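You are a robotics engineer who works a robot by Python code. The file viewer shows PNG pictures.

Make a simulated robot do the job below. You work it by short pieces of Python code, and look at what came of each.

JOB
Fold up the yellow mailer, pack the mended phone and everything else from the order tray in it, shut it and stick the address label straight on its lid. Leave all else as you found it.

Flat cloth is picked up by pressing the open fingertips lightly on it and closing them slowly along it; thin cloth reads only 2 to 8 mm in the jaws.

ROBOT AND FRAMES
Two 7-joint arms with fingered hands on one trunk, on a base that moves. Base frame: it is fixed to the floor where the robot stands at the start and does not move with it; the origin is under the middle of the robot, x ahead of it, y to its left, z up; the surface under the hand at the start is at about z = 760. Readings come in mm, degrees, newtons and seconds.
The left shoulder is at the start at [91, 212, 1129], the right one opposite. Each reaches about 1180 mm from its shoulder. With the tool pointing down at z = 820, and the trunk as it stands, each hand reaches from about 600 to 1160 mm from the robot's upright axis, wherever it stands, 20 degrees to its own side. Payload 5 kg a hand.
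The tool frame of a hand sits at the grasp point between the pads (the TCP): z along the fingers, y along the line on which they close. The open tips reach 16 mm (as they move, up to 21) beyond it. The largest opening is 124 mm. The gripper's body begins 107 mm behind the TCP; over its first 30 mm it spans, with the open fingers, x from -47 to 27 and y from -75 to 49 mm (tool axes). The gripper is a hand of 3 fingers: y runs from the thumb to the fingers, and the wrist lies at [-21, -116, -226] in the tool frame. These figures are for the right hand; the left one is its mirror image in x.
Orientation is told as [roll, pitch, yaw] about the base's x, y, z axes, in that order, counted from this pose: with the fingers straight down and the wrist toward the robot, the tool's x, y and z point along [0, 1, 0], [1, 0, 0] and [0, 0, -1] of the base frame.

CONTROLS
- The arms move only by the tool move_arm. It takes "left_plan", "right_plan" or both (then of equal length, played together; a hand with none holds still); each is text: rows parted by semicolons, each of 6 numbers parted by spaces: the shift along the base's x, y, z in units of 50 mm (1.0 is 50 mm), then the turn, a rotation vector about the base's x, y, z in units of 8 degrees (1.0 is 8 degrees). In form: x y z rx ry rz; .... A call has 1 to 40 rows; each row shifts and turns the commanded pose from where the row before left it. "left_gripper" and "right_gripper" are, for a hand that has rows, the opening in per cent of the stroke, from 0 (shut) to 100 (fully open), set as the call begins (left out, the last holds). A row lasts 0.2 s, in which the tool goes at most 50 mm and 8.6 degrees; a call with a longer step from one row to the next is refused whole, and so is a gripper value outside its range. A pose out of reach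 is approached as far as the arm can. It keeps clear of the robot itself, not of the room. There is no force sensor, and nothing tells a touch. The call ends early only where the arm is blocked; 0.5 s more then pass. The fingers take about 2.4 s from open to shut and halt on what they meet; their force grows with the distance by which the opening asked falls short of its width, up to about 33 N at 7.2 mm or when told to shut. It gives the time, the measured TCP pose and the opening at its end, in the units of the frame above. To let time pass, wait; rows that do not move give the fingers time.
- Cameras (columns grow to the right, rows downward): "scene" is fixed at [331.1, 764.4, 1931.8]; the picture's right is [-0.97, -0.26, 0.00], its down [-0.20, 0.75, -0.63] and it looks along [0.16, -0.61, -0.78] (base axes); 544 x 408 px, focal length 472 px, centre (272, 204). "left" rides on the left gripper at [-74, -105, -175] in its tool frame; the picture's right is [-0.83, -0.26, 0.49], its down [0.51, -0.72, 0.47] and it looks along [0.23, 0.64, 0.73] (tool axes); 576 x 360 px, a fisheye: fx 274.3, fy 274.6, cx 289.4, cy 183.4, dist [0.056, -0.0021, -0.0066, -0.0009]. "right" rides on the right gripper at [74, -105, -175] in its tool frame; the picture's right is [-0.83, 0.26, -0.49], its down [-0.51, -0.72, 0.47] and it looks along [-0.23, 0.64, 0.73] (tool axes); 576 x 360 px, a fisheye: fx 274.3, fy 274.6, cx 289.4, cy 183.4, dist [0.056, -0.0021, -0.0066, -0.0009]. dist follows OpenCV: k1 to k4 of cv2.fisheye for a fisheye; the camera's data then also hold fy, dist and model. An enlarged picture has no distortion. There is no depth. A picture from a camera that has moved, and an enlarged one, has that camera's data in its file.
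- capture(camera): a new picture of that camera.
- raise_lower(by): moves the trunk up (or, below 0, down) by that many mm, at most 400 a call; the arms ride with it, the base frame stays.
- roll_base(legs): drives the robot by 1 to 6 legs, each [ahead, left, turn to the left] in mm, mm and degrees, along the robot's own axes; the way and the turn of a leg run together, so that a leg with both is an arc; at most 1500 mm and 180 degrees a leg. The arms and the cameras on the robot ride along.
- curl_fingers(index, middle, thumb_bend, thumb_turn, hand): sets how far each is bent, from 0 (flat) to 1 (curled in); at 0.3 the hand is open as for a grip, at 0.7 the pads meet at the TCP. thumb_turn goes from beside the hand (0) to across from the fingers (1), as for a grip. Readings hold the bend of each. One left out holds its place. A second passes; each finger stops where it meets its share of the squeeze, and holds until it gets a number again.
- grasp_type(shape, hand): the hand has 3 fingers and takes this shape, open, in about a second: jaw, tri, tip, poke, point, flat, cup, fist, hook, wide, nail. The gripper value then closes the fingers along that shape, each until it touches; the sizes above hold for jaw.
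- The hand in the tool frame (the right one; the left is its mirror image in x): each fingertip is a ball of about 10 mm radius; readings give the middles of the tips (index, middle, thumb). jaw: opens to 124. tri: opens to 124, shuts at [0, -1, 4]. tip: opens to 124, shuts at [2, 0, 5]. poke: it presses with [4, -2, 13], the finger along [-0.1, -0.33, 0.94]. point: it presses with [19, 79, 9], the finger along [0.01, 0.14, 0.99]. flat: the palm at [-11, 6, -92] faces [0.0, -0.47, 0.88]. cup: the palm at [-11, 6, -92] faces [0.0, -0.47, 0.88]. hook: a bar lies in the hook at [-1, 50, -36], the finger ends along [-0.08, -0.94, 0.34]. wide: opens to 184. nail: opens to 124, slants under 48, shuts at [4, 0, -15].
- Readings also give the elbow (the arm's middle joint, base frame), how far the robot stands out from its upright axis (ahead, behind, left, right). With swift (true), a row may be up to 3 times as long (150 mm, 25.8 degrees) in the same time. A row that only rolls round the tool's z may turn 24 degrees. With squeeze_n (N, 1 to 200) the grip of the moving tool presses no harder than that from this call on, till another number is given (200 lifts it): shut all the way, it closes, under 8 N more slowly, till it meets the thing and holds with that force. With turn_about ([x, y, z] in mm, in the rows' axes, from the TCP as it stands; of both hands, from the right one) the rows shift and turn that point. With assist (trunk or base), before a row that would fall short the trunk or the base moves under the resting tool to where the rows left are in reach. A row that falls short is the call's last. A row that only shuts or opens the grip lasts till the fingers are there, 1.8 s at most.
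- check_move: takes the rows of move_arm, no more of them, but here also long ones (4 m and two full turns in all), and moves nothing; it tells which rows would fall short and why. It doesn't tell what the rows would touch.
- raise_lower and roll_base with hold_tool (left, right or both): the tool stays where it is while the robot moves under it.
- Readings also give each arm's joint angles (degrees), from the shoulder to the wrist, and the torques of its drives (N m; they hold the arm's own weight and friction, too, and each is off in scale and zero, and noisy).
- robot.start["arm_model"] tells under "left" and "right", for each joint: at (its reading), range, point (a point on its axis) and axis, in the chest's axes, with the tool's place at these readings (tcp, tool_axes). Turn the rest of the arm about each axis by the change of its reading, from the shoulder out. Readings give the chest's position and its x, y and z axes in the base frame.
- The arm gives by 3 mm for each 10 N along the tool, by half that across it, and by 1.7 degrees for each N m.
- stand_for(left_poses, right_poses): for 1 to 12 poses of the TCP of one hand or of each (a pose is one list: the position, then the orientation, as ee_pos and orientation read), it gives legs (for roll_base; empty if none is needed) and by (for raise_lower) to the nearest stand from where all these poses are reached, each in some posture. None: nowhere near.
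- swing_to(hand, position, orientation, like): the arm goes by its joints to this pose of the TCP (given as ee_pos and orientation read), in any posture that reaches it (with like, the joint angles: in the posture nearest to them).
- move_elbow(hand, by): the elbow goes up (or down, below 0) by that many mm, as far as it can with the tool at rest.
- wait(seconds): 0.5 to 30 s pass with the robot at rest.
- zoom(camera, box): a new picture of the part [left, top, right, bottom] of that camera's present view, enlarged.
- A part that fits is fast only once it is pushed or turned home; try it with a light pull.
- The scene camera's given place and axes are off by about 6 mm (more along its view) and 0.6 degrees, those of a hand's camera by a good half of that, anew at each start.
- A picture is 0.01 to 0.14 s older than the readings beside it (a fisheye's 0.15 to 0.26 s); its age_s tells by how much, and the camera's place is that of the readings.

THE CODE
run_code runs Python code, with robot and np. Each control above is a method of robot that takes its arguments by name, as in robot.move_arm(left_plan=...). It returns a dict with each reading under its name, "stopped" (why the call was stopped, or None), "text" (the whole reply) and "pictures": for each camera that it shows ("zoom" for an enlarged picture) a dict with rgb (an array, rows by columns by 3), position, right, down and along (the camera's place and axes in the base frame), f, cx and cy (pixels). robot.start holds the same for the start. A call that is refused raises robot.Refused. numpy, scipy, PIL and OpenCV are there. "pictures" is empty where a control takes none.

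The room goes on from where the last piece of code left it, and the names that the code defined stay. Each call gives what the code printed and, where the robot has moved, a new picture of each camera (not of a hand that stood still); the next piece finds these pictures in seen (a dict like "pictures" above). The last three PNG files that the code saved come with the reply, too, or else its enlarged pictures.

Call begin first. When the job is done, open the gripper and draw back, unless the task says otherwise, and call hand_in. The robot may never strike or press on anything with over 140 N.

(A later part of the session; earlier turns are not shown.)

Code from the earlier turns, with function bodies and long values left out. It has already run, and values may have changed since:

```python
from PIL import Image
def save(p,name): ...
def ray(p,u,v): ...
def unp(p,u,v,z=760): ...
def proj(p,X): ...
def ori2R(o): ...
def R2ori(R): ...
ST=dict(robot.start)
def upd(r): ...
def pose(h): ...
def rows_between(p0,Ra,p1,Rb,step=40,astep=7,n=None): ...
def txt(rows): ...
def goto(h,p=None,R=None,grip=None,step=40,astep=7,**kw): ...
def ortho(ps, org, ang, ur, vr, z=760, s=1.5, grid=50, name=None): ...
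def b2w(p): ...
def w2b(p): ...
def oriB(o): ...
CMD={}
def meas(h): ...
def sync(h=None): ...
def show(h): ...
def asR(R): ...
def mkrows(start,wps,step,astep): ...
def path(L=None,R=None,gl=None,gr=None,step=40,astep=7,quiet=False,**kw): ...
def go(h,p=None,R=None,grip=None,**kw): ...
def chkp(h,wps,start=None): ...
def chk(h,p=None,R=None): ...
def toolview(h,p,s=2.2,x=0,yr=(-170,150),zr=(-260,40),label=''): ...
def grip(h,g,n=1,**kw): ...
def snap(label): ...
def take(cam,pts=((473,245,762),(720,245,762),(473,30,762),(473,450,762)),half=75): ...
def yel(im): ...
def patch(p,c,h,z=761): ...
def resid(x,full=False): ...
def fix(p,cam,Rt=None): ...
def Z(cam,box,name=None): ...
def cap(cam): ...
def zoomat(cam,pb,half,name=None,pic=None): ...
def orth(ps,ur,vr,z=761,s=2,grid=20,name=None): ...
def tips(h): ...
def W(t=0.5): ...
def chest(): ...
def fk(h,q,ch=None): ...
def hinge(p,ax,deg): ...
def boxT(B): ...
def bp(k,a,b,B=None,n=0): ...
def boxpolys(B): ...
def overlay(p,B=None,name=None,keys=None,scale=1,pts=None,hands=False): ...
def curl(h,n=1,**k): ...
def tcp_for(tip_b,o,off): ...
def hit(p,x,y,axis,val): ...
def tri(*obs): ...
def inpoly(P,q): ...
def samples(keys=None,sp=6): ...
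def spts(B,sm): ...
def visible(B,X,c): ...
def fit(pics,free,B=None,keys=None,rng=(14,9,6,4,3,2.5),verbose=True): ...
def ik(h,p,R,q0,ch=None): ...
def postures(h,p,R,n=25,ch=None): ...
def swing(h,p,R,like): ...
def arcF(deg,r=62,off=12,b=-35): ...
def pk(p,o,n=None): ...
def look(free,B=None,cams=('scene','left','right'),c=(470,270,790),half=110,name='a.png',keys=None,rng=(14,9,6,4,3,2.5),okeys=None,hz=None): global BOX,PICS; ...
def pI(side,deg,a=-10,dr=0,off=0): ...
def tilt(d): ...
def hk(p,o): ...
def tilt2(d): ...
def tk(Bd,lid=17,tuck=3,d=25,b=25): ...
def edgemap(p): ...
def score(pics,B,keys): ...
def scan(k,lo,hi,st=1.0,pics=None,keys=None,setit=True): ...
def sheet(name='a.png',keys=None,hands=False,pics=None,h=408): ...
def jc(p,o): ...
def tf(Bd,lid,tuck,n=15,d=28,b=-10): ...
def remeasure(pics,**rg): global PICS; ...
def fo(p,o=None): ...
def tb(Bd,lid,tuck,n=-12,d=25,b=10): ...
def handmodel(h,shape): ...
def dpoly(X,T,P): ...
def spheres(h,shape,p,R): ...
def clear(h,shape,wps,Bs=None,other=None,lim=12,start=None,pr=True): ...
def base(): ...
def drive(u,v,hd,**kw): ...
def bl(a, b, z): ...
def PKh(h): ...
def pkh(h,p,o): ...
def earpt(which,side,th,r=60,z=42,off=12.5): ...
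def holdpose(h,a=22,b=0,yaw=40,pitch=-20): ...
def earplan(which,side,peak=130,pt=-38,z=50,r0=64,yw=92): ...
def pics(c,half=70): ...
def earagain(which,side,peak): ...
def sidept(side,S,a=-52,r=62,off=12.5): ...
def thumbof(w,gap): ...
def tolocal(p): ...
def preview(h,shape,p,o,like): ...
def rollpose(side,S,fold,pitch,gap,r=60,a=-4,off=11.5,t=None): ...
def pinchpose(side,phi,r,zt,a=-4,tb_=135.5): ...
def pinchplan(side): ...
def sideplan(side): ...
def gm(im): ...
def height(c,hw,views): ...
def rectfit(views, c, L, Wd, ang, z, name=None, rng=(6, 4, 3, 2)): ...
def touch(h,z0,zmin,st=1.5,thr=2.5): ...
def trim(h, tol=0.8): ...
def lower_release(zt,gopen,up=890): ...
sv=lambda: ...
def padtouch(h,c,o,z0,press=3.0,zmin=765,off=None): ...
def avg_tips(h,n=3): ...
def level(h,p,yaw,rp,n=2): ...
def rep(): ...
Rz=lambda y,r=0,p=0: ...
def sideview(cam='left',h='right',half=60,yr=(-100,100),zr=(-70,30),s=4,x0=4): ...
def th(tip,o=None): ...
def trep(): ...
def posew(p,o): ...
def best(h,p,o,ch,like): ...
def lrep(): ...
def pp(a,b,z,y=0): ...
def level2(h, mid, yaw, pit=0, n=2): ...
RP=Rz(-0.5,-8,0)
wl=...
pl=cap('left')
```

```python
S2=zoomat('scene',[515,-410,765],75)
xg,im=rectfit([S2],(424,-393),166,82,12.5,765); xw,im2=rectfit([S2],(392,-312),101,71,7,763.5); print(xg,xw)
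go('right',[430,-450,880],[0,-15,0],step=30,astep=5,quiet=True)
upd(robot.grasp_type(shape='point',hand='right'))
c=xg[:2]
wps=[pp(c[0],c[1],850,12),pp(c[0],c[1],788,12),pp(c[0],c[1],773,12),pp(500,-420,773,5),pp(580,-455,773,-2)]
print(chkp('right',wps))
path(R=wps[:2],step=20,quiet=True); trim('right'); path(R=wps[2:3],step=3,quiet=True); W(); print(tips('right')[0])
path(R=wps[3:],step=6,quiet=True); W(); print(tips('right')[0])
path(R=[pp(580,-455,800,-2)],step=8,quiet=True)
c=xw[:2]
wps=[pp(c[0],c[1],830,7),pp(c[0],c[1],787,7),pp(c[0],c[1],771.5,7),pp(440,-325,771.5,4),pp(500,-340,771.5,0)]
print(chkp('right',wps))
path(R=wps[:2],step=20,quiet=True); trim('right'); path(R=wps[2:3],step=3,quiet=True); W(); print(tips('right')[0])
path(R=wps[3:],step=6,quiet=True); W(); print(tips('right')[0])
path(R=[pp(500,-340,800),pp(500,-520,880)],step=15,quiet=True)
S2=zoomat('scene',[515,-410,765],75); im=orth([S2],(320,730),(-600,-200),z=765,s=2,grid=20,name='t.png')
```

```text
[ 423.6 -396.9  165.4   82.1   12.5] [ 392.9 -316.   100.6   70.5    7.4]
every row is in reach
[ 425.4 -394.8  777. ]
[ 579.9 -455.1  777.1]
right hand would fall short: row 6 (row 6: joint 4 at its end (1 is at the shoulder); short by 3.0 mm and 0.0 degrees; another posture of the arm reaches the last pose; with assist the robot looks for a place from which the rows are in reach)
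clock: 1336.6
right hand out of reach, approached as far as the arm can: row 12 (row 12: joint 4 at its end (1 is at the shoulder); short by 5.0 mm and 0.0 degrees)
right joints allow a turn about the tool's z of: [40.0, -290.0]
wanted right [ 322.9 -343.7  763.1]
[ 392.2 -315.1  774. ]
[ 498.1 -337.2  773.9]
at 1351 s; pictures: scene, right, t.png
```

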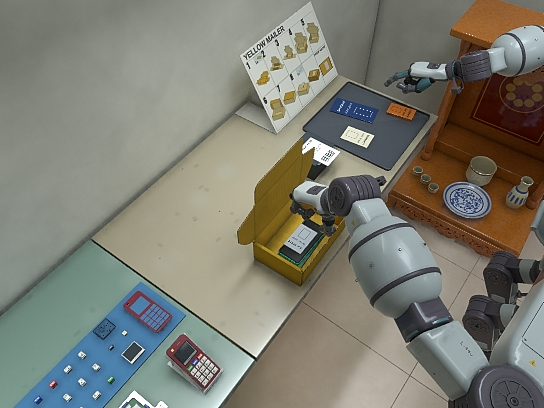

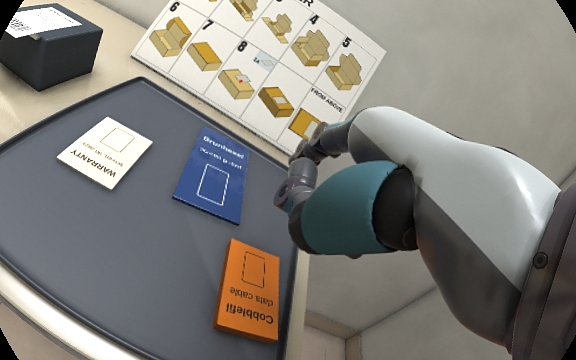

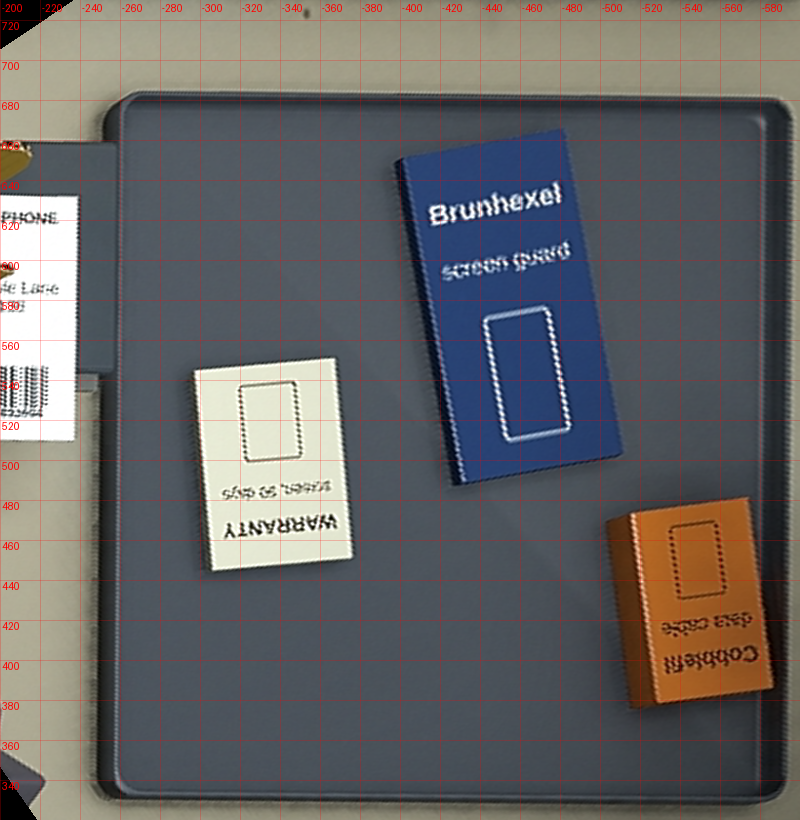

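```python
x,im=rectfit([S2,cap('right')],(498,-336),101,70.6,5,763.5,rng=(4,3,2)); print(x); pc=x[:2]; yl=x[4]-90
upd(robot.grasp_type(shape='jaw',hand='right'))
wr=[th([400,-470,860])]; print(chkp('right',wr))
path(R=wr,gr=22,step=25,quiet=True)
wl=[([380,-50,960],Rz(-30)),([440,-280,920],Rz(-75)),([pc[0],pc[1],850],Rz(yl))]
print(chkp('left',wl)); clear('left',63,wl+[([pc[0],pc[1],780],Rz(yl))],other=(22,),lim=50)
path(L=wl,step=35,quiet=True,gl=50); W(); print(ST['left_fingertips'],ST['left_finger_gap'])
RL,off=level2('left',[pc[0],pc[1],785],yl,-1.0)
pr=cap('right'); zoomat('right',[pc[0],pc[1],780],70,'r.png',pic=pr)
```

```text
[ 498.5 -338.2  100.4   70.2    5.1]
every row is in reach
every row is in reach
clear left {'tuck': (47.8, 'm1', 0), 'lid': (48.9, 'm1', 0), 'tray': (-11.0, 't2', 3), 'table': (4.9, 'mtip', 3)}
[[-1.2, 39.8, -4.0], [12.4, -4.1, -57.6], [0.3, -41.5, -4.9]] 61.2
tips [ 501.6 -379.8  786.3] [ 496.  -298.7  785.4] pit -1.0
tips [ 501.3 -379.8  785. ] [ 495.7 -298.7  784.7] pit -0.3
at 1368 s; pictures: scene, right, left, r.png
```

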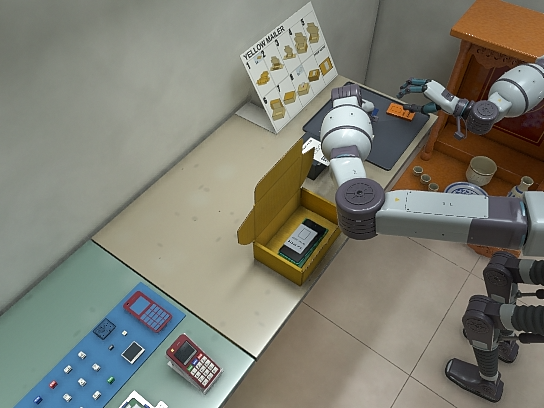

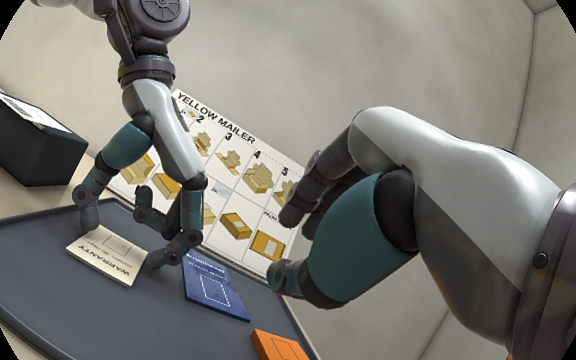

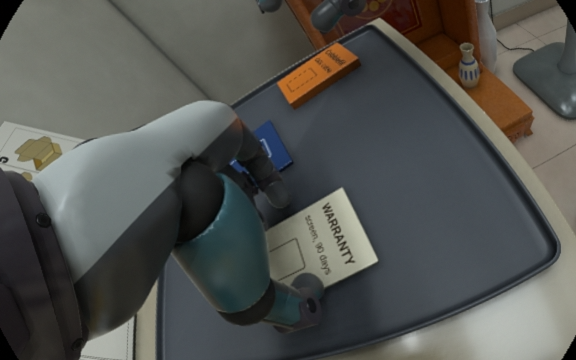

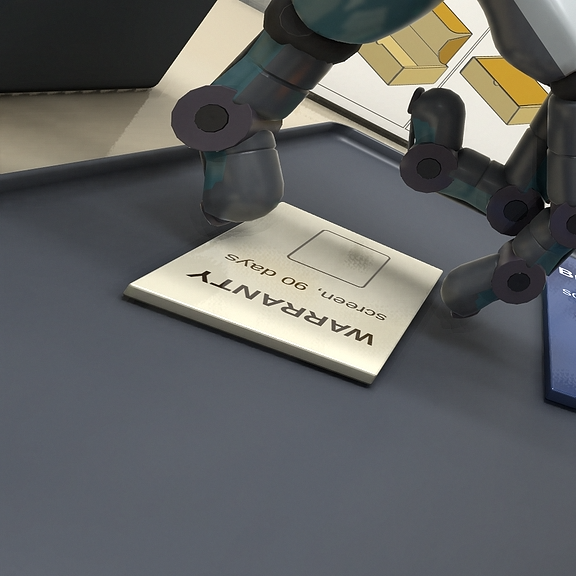

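```python
P0=CMD['left'][0].copy()+np.array([0,0.8,0]); print(P0)
go('left',[P0[0],P0[1],768],RL,step=3,quiet=True); W(); lrep(); print(ST['left_fingertips'])
z0=zoomat('right',[pc[0],pc[1],780],60,pic=pr)
go('left',[P0[0],P0[1],762.5],RL,step=2.5,grip=41,squeeze_n=6,quiet=True); W(1); lrep(); print(ST['left_fingertips'])
z1=zoomat('right',[pc[0],pc[1],780],60,pic=pr)
Image.fromarray(np.hstack([z0['rgb'],z1['rgb']])).save('o.png')
```

```text
[ 499.  -338.2  780.6]
L [ 498.5 -337.2  774.1] 61.3 [778.2 831.7 778.9] [ 39.8  -4.1 -41.5]
[[-1.2, 39.8, -4.0], [12.4, -4.1, -57.6], [0.3, -41.5, -4.9]]
L [ 498.  -340.   767.9] 55.8 [776.  839.  777.4] [ 39.1  -2.8 -38.9]
[[-2.8, 39.1, -7.8], [11.5, -2.8, -71.1], [-2.0, -38.9, -9.8]]
at 1372 s; pictures: scene, left, o.png
```

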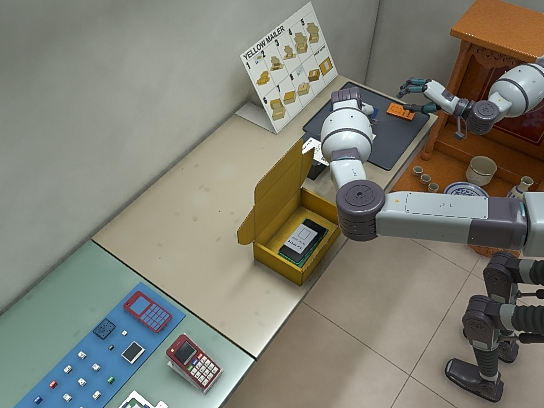

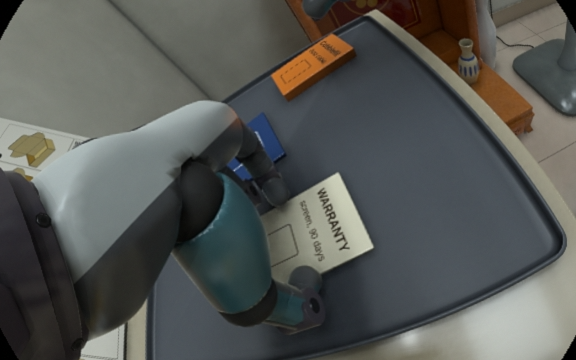

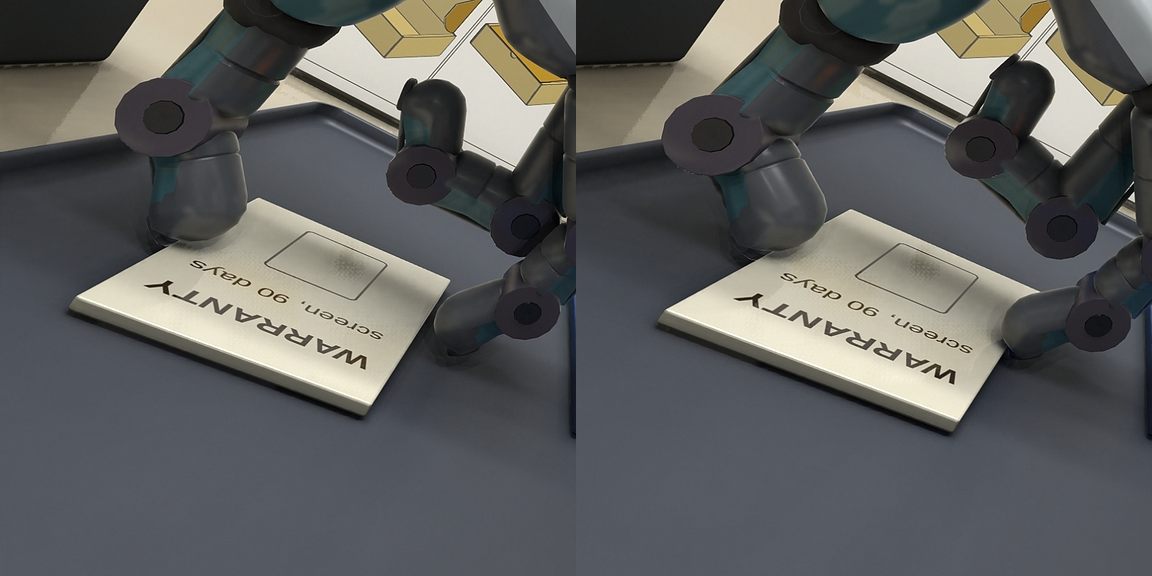

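```python
ims=[]
for z in (765,767,769):
    go('left',[P0[0],P0[1]-1,z],RL,step=2,quiet=True); W(); lrep()
ims.append(zoomat('right',[pc[0],pc[1],780],60,pic=pr)['rgb'])
go('left',[P0[0],P0[1]-1,778],RL,step=4,quiet=True); W(); lrep(); print(ST['left_fingertips'])
ims.append(zoomat('right',[pc[0],pc[1],780],60,pic=pr)['rgb'])
Image.fromarray(np.hstack(ims)).save('o.png')
```

```text
L [ 498.2 -340.1  768. ] 55.8 [776.1 839.1 777.5] [ 39.1  -2.8 -38.9]
L [ 499.  -340.6  768.4] 55.8 [776.6 839.4 777.8] [ 39.1  -2.8 -38.9]
L [ 498.6 -339.6  770.4] 55.7 [780.  841.4 779.8] [ 37.8  -2.8 -38.9]
L [ 499.6 -339.9  778. ] 55.7 [787.6 849.  787.4] [ 37.8  -2.8 -38.9]
[[-1.8, 37.8, -9.2], [11.5, -2.8, -71.1], [-2.0, -38.9, -9.8]]
at 1377 s; pictures: scene, left, o.png
```

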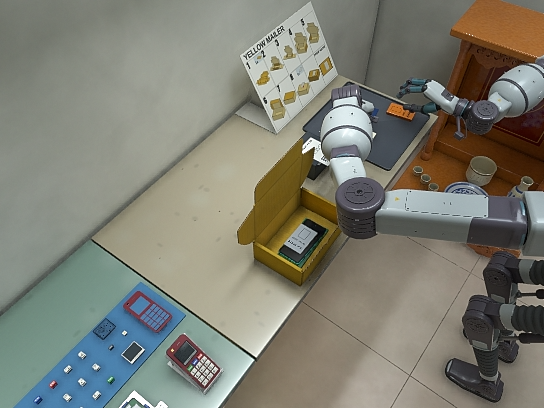

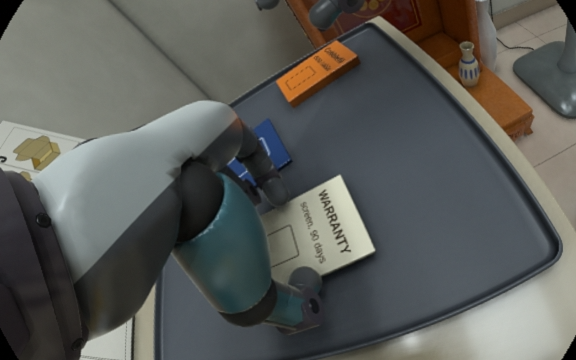

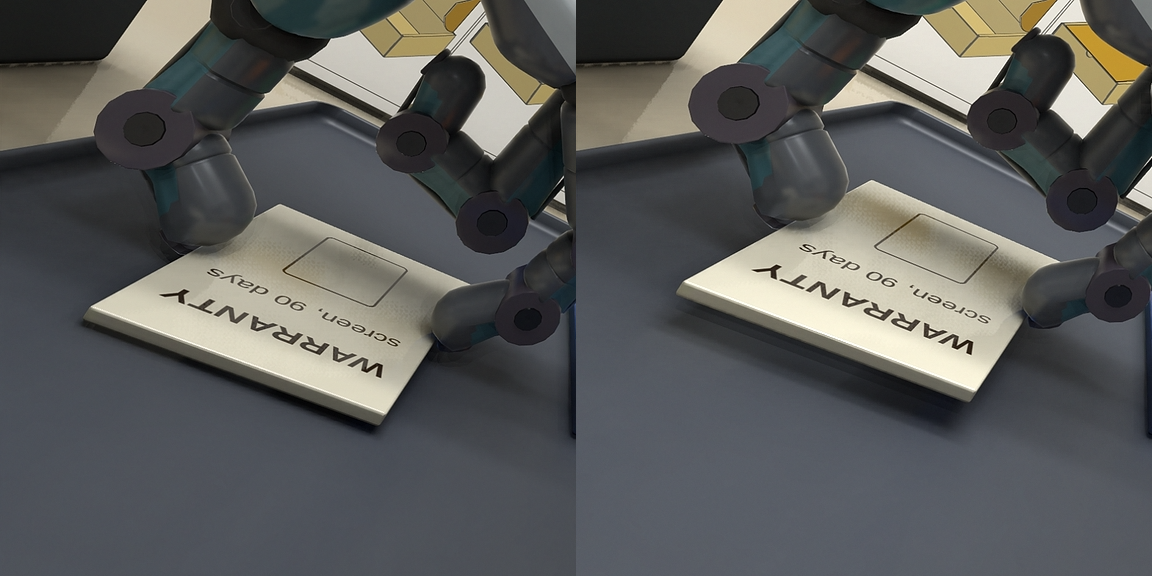

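```python
path(R=[th([420,-560,880])],step=30,quiet=True)
RP=Rz(-0.5,0,-0.3)
wl=[([480,-335,795],Rz(-75,0,-.3)),([425,-310,798],Rz(-45,0,-.3)),([385,-240,803],Rz(-15,0,-.3)),([378,-80,815],Rz(-3,0,-.3)),([385,-35,868],RP)]
path(L=wl[:3],step=12,astep=3,quiet=True); lrep(); assert ST['left_finger_gap']>53
wl2=wl[3:]+[([405,110,868],RP),([420,156,850],RP),([422,156,810],RP)]
path(L=wl2,step=13,astep=3,quiet=True); trim('left'); lrep()
S1=zoomat('scene',[420,152,800],45,'s1.png')
```

```text
L [ 384.9 -242.1  803.6] 55.7 [813.2 874.6 813. ] [ 37.8  -2.8 -38.9]
L [422.7 155.8 810.3] 55.6 [819.8 881.4 818.4] [ 37.8  -2.8 -39.1]
at 1393 s; pictures: scene, right, left, s1.png
```

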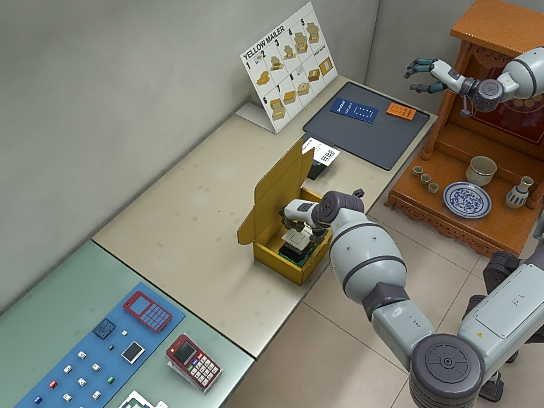

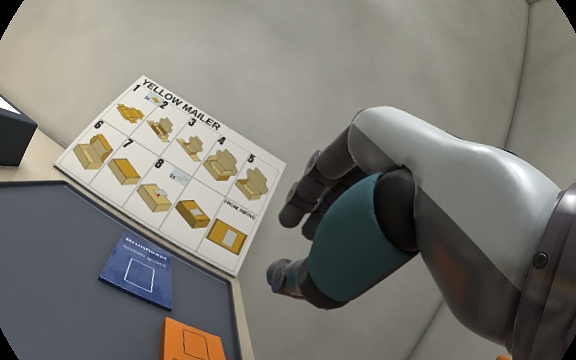

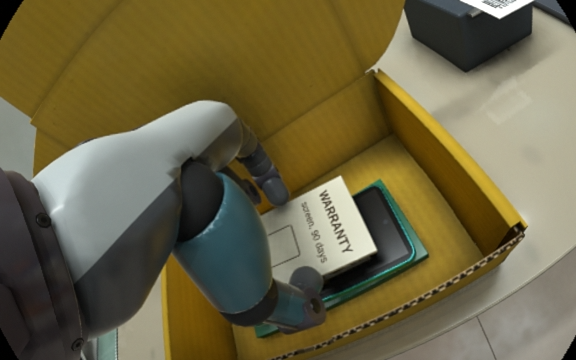

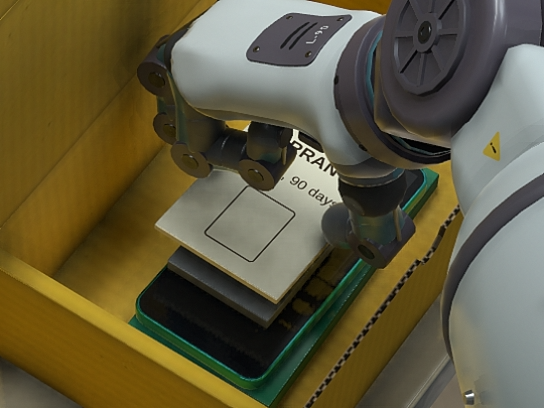

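```python
go('left',[422,156,794],RP,step=3,quiet=True); W(); lrep()
go('left',[422,156,797],RP,step=1.5,grip=51,quiet=True); W(); lrep()
go('left',[422,156,870],RP,step=10,quiet=True)
go('left',[370,200,960],Rz(-10),step=30,quiet=True); W()
S1=zoomat('scene',[420,152,800],60,'s1.png')
S2=zoomat('scene',[515,-410,765],75)
xg,im=rectfit([S2,cap('right')],(577,-455),166,82,10.3,766,rng=(4,3,2)); print(xg)
e1=np.array([np.cos(np.radians(xg[4])),np.sin(np.radians(xg[4]))]); e2=np.array([-e1[1],e1[0]]); print('near',xg[:2]-83*e1,'far R',xg[:2]+83*e1-41*e2,'far L',xg[:2]+83*e1+41*e2)
```

```text
L [423.  153.4 794.4] 55.3 [803.9 865.5 803. ] [ 37.8  -2.8 -38.7]
L [422.7 152.8 797. ] 63.3 [798.9 857.9 801. ] [ 42.1  -4.1 -41.3]
[ 576.2 -455.3  166.6   82.    10.5]
near [ 494.6 -470.4] far R [ 665.3 -480.6] far L [ 650.4 -399.9]
at 1401 s; pictures: scene, left, s1.png
```

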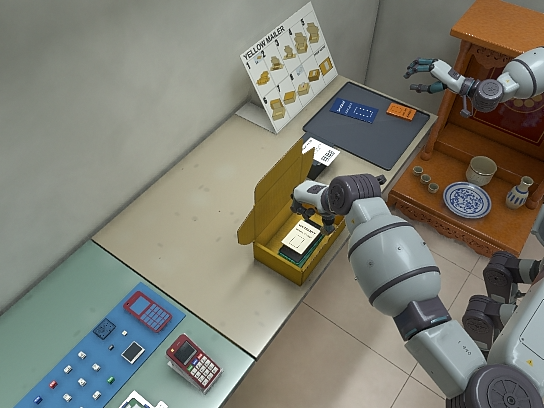

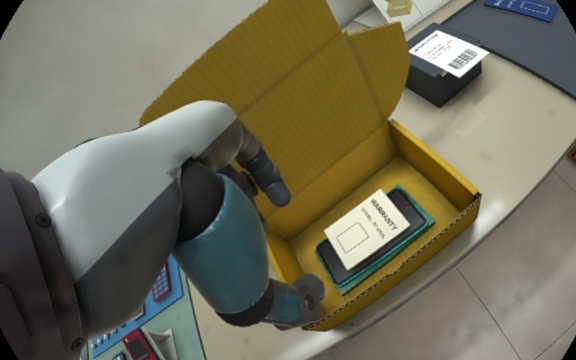

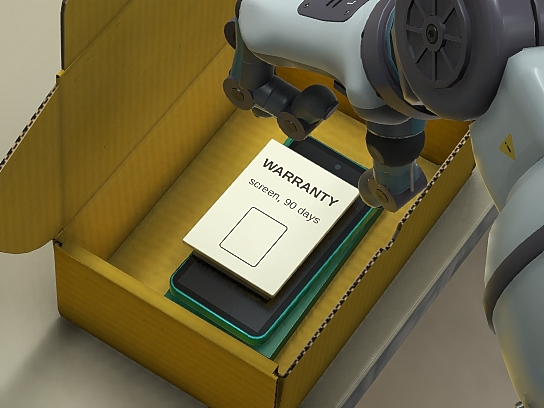

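```python
upd(robot.grasp_type(shape='jaw',hand='left'))
pc=np.array([589.,-454.5]); yl=10.5-90
ol=Rz(6,0,-55)
wl=[([380,-50,960],Rz(-30)),([500,-330,920],Rz(-75)),([pc[0],pc[1],850],Rz(yl)),([pc[0],pc[1],795],Rz(yl))]
print(chkp('left',wl)); clear('left',82,wl,other=(22,),lim=45)
path(L=wl,gl=82,step=35,quiet=True)
RL=level('left',[pc[0],pc[1],787],yl,[0,-0.5],n=1)
go('left',[pc[0],pc[1],773],RL,step=3); W(); lrep()
wps=[th([455,-480,850]),th([474,-476,800]),th([476,-475,780])]
print(chkp('right',wps)); clear('right',22,wps,other=(82,),lim=40)
path(R=wps,step=20,quiet=True); trim('right'); TH=np.array([-0.2,-25.1,3.0])
path(R=[th([477,-474.5,773.5])],step=2,quiet=True); W(); trep()
path(R=[th([497,-474,773.5])],step=3,quiet=True); W(); trep()
p0=Z('right',[170,180,330,340],'r.png'); p1=Z('left',[250,110,480,340],'l.png')
```

```text
every row is in reach
clear left {'tuck': (41.1, 'm1', 0), 'lid': (43.1, 'm1', 0), 'wR': (44.0, 'm2', 0), 'tray': (-10.3, 'mtip', 3), 'table': (19.7, 'mtip', 3)}
tips z [784.7 783.3 783.1] rp [ 0.  -0.5]
tips z [783.4 782.  782.9] rp [ 0.  -0.1]
left uvz [ 589.4 -457.8  778.6] ori [  0.2  -0.8 -79.4] err [ 0.4 -3.3  5.6] gap 101.4 q [111.   6. -83.  60.  95. -55. -33.] elb [ 297.   -6. 1022.]
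L [ 589.4 -457.6  778.8] 101.5 [775.8 775.4 773.6] [ 61.4  59.5 -61.6]
every row is in reach
clear right {'tray': (-12.8, 't2', 2), 'table': (12.1, 'ttip', 2)}
cmd tip [ 477.  -474.5  773.5] tip [ 479.7 -472.5  775.3] off [0.1, -21.8, 2.9] tcp err [ 0.8  1.5 -0.9]
cmd tip [ 497.  -474.   773.5] tip [ 495.6 -472.4  774.6] off [0.3, -24.6, 3.4] tcp err [-2.   1.1  0.9]
at 1425 s; pictures: scene, right, left, r.png, l.png
```

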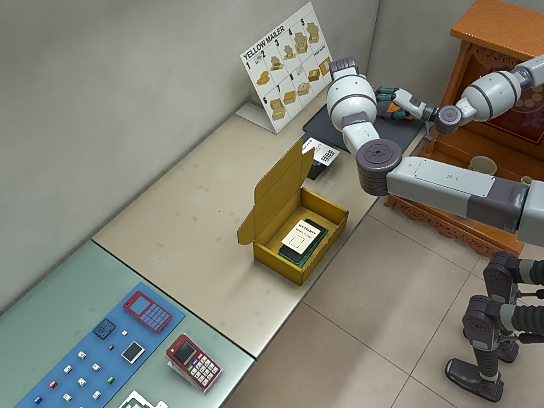

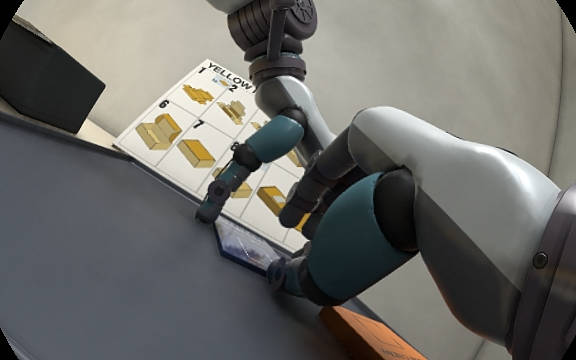

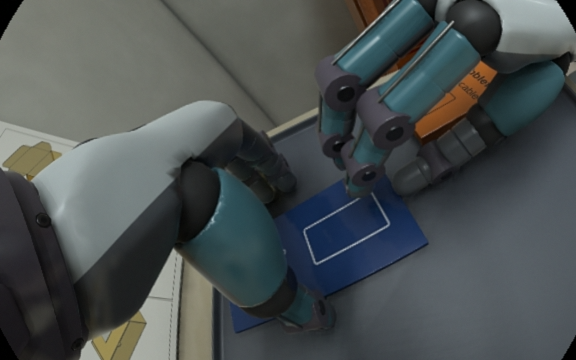

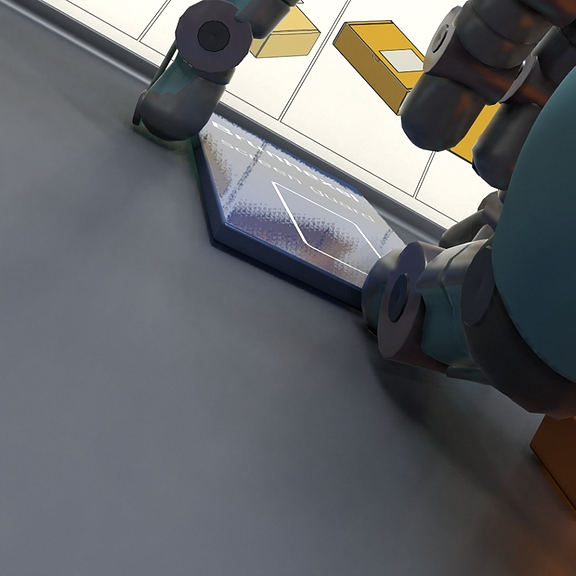

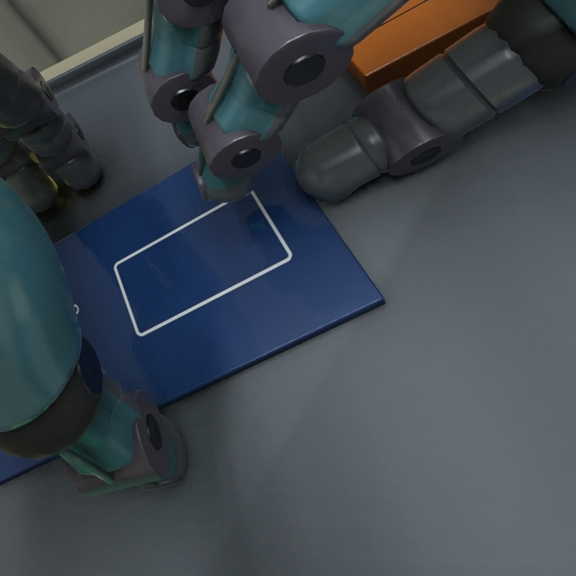

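```python
path(R=[th([502,-474,773.5])],step=3,quiet=True); W(); trep()
path(R=[th([506,-474,773.5])],step=2,quiet=True); W(); trep()
p0=Z('right',[170,180,330,340])
path(R=[th([507.5,-474,777]),th([509.5,-474,784]),th([511.5,-474,790]),th([513.5,-474,796])],step=8,quiet=True); trep()
p1=Z('right',[170,180,330,340])
Image.fromarray(np.hstack([p0['rgb'],p1['rgb']])).save('o.png')
```

```text
cmd tip [ 502.  -474.   773.5] tip [ 500.6 -472.6  774.9] off [-0.8, -24.7, 4.0] tcp err [-2.5  1.9  1.6]
cmd tip [ 506.  -474.   773.5] tip [ 501.9 -473.2  774.6] off [0.0, -25.2, 3.5] tcp err [-4.3  0.6  1.4]
cmd tip [ 513.5 -474.   796. ] tip [ 509.2 -471.6  791.2] off [1.6, -26.7, 4.2] tcp err [-4.   0.7 -2.9]
at 1429 s; pictures: scene, right, o.png
```

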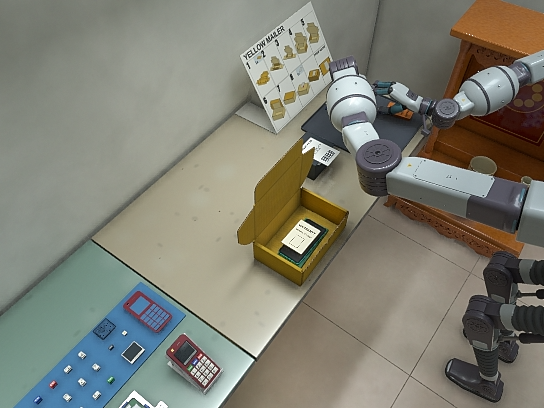

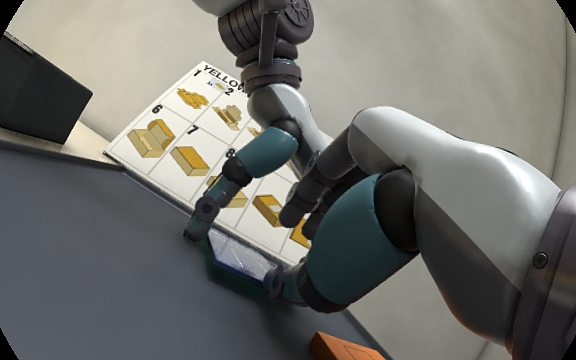

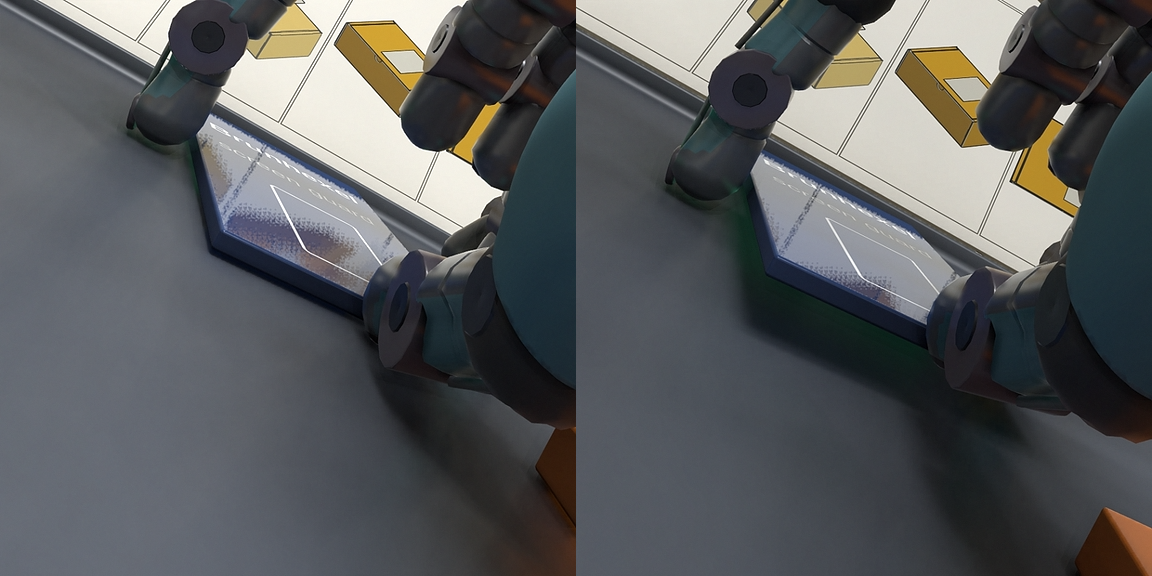

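```python
path(R=[th([515,-474,800])],step=8,quiet=True); trep()
grip('left',0,1,squeeze_n=12); lrep(); W(); lrep()
go('left',[pc[0]+1,pc[1]-1,779.5],RL,step=3,quiet=True); lrep(); W(1); lrep(); trep()
p0=Z('right',[170,180,330,340],'o.png')
```

```text
cmd tip [ 515. -474.  800.] tip [ 514.7 -471.7  800.9] off [0.3, -22.0, 2.7] tcp err [-1.7  1.7 -1.9]
L [ 588.1 -456.7  780.8] 84.7 [775.2 775.9 776.9] [ 49.1  50.7 -51.1]
L [ 588.1 -457.   780.8] 78.2 [776.4 776.  776.2] [ 46.9  47.9 -50.1]
L [ 589.8 -457.9  779.5] 74.9 [775.  774.7 775.5] [ 46.9  47.9 -48.9]
L [ 589.7 -458.2  779.5] 74.9 [775.1 774.7 776.1] [ 46.9  47.9 -48.8]
cmd tip [ 515. -474.  800.] tip [ 515.9 -472.4  798.9] off [0.2, -23.8, 4.5] tcp err [-1.1  1.1 -1.3]
at 1433 s; pictures: scene, right, left, o.png
```

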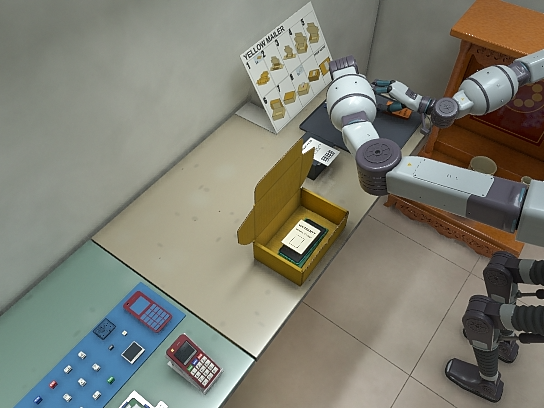

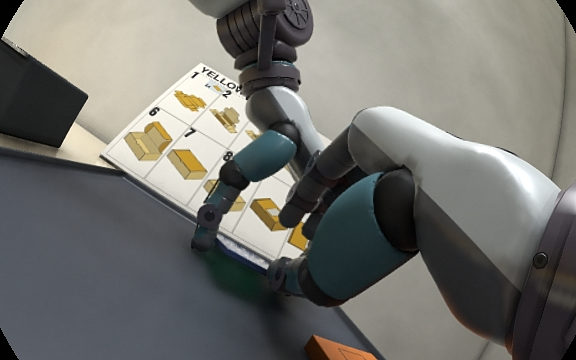

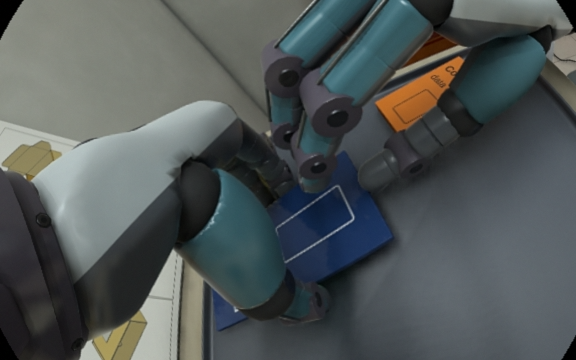

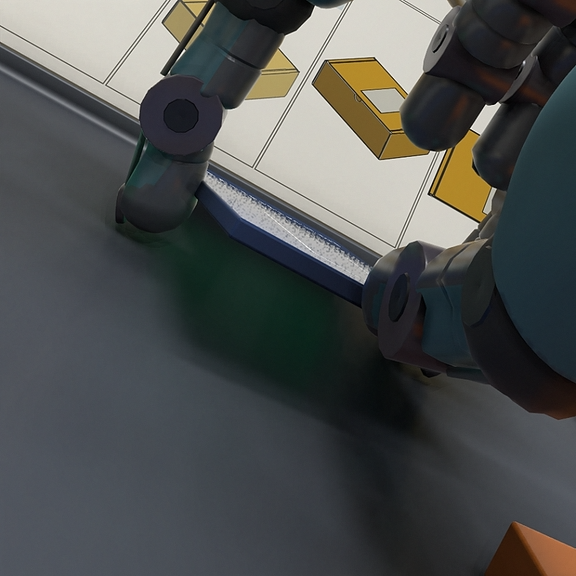

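```python
path(R=[th([500,-475,799])],step=4,quiet=True); W(); lrep()
go('left',[pc[0]-2,pc[1]-2,790],RL,step=3,quiet=True); W(); lrep()
path(R=[th([470,-490,805]),th([430,-560,870],[0,-55,0])],step=20,quiet=True)
go('left',[575,-452,818],RL,step=5,quiet=True); W(1); lrep()
pr=cap('right'); z1=zoomat('right',[575,-452,812],85,'r.png',pic=pr); pl=cap('left'); z2=zoomat('left',[560,-452,812],125,'l.png',pic=pl)
```

```text
L [ 590.  -459.2  780.1] 75.0 [775.5 776.6 775.1] [ 46.9  48.2 -48.3]
L [ 586.2 -459.7  790.1] 75.0 [785.6 786.8 784.9] [ 46.9  48.2 -48.3]
L [ 574.2 -453.9  819.1] 74.7 [814.6 814.5 815.1] [ 46.9  49.  -47.2]
at 1441 s; pictures: scene, right, left, r.png, l.png
```

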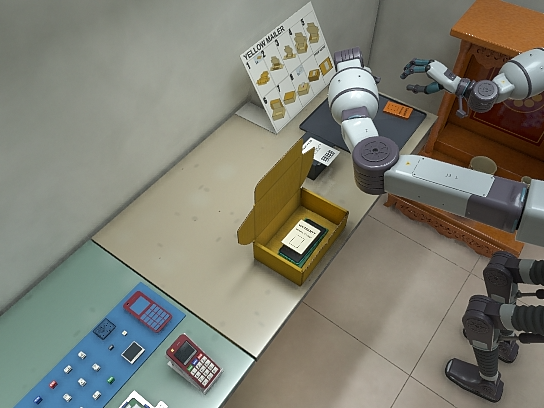

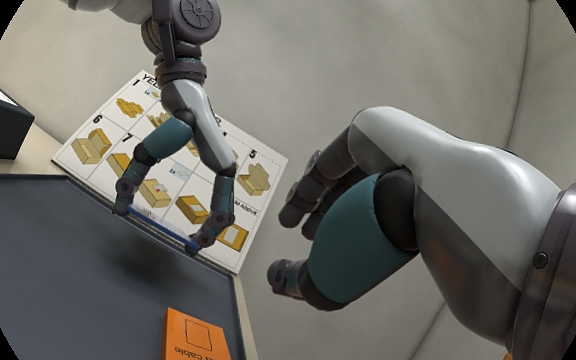

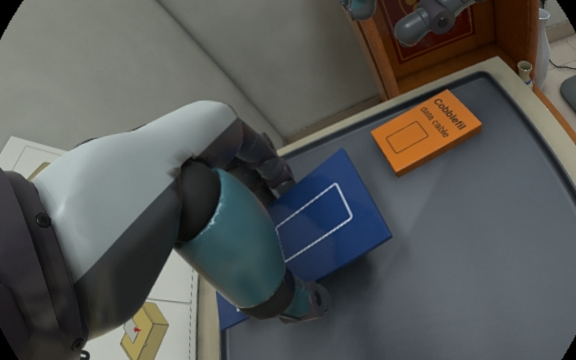

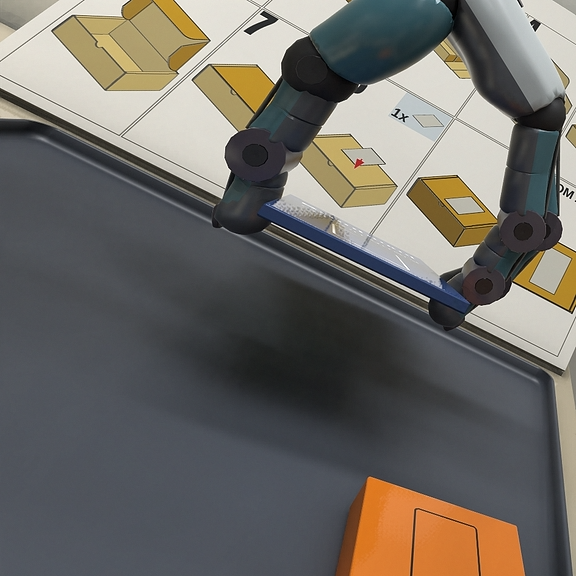

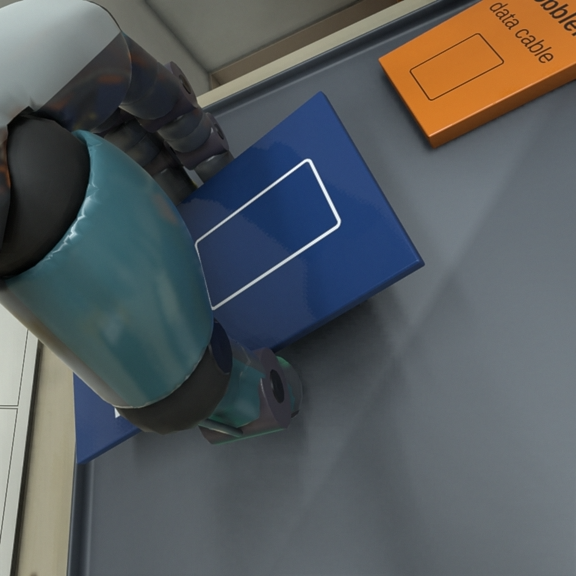

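```python
A_=tri((z1,263,203),(z2,421,262)); B_=tri((z1,470,305),(z2,322,92))
o_,d_=ray(z2,78,462); o_=w2b(o_); d_=w2b(d_); ts=np.linspace(150,400,2501); X=o_+ts[:,None]*d_; k=np.argmin(abs(np.linalg.norm(X-A_[0],axis=1)-166)+ (ts<200)*1e3); C_=(X[k],0)
P,R=meas('left'); Tl=[R.T@(X-P) for X,e in (A_,B_,C_)]; print(Tl,A_[1],B_[1])
ax=Tl[2]-Tl[0]; tilt=np.degrees(np.arctan2(ax[2],ax[0])); yw=np.degrees(np.arctan2(ax[1],ax[0])); cen=(Tl[1]+Tl[2])/2; print('tilt',tilt,'yaw',yw,'centre',cen)
```

```text
[array([-64. , -42.6, -15.6]), array([-64.8,  40.4, -11.8]), array([ 99.4, -43. ,  13.7])] [0.5 0.5] [0.6 0.6]
tilt 10.192770967245908 yaw -0.14121410125243583 centre [17.3 -1.3  1. ]
at 1441 s; pictures: none, as the robot has not moved
```

```python
RP=Rz(-0.5,10,0)
for u in (417,420,423):
    for g in (62,69): clear('left',g,[([u,139,797],RP)],start=(np.array([u,139,880.]),RP),lim=14)
wl=[([490,-410,830],Rz(-70,5,0)),([390,-250,850],Rz(-30,10,0)),([380,-90,880],Rz(-5,10,0)),([385,60,885],RP),([402,139,885],RP),([416,139,860],RP),([419,139,815],RP)]
print(chkp('left',wl)); clear('left',62,wl,other=(22,),lim=25)
path(L=wl,step=16,astep=4,quiet=True); trim('left'); lrep()
S1=zoomat('scene',[420,152,800],50,'s1.png')
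```

```text
clear left {'lid': (11.1, 'm1', 0), 'F': (9.6, 't2', 0), 'B': (12.6, 'm1', 0)}
clear left {'lid': (8.5, 'm1', 0), 'F': (6.2, 't2', 0), 'B': (10.2, 'm1', 0)}
clear left {'lid': (8.1, 'm1', 0), 'F': (12.6, 't2', 0), 'B': (9.6, 'm1', 0)}
clear left {'lid': (5.5, 'm1', 0), 'F': (9.2, 't2', 0), 'B': (7.2, 'm1', 0)}
clear left {'lid': (5.1, 'm1', 0), 'B': (6.7, 'm1', 0)}
clear left {'lid': (2.5, 'm1', 0), 'B': (4.3, 'm1', 0), 'F': (12.2, 't2', 0)}
every row is in reach
clear left {'tray': (14.2, 'mtip', 0), 'lid': (10.1, 'm1', 6), 'F': (12.6, 't2', 6), 'B': (17.1, 'm1', 6)}
L [418.3 138.8 815.2] 73.5 [809.5 815.1 811. ] [ 46.9  47.8 -48.4]
at 1454 s; pictures: scene, left, s1.png
```

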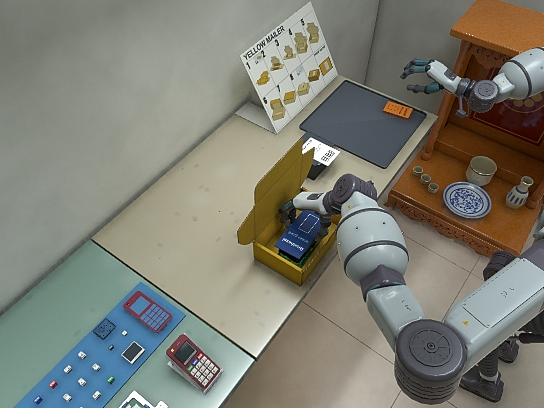

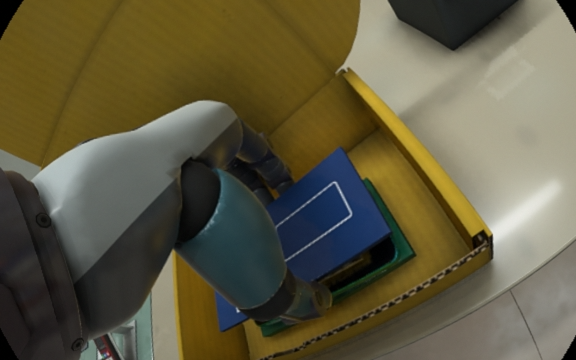

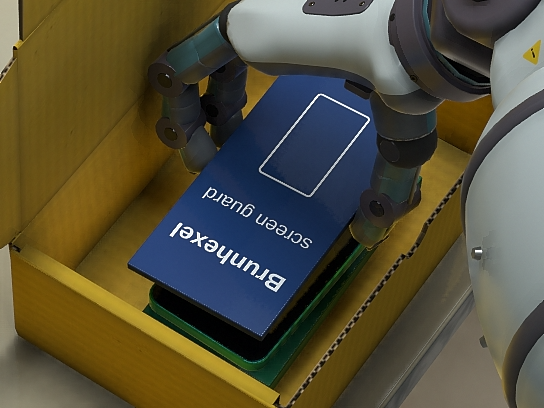

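```python
go('left',[419,139,797.5],RP,step=3,quiet=True); W(); lrep()
grip('left',70,3); W(); lrep()
go('left',[418,139,815],RP,step=4,quiet=True); go('left',[415,139,880],RP,step=12,quiet=True)
go('left',[370,200,960],Rz(-10),step=30,quiet=True); W()
S1=zoomat('scene',[420,152,800],60,'s1.png'); pl=cap('left')
im=orth([pl],(330,520),(20,285),z=797,s=3,grid=20,name='o.png')
S2=zoomat('scene',[515,-410,765],75); im=orth([S2],(320,730),(-620,-200),z=768,s=2,grid=20,name='t.png')
xc,im=rectfit([S2,cap('right')],(440,-540),95,58,7.5,776,rng=(8,5,3,2)); print(xc)
```

```text
L [418.5 140.  798.9] 74.3 [793.2 798.  794.7] [ 46.9  47.4 -48.4]
L [418.5 139.9 799.1] 85.8 [793.2 797.5 795.9] [ 52.9  54.  -54.5]
[ 439.8 -538.8   94.8   58.6    7.9]
at 1462 s; pictures: scene, left, s1.png, o.png, t.png
```

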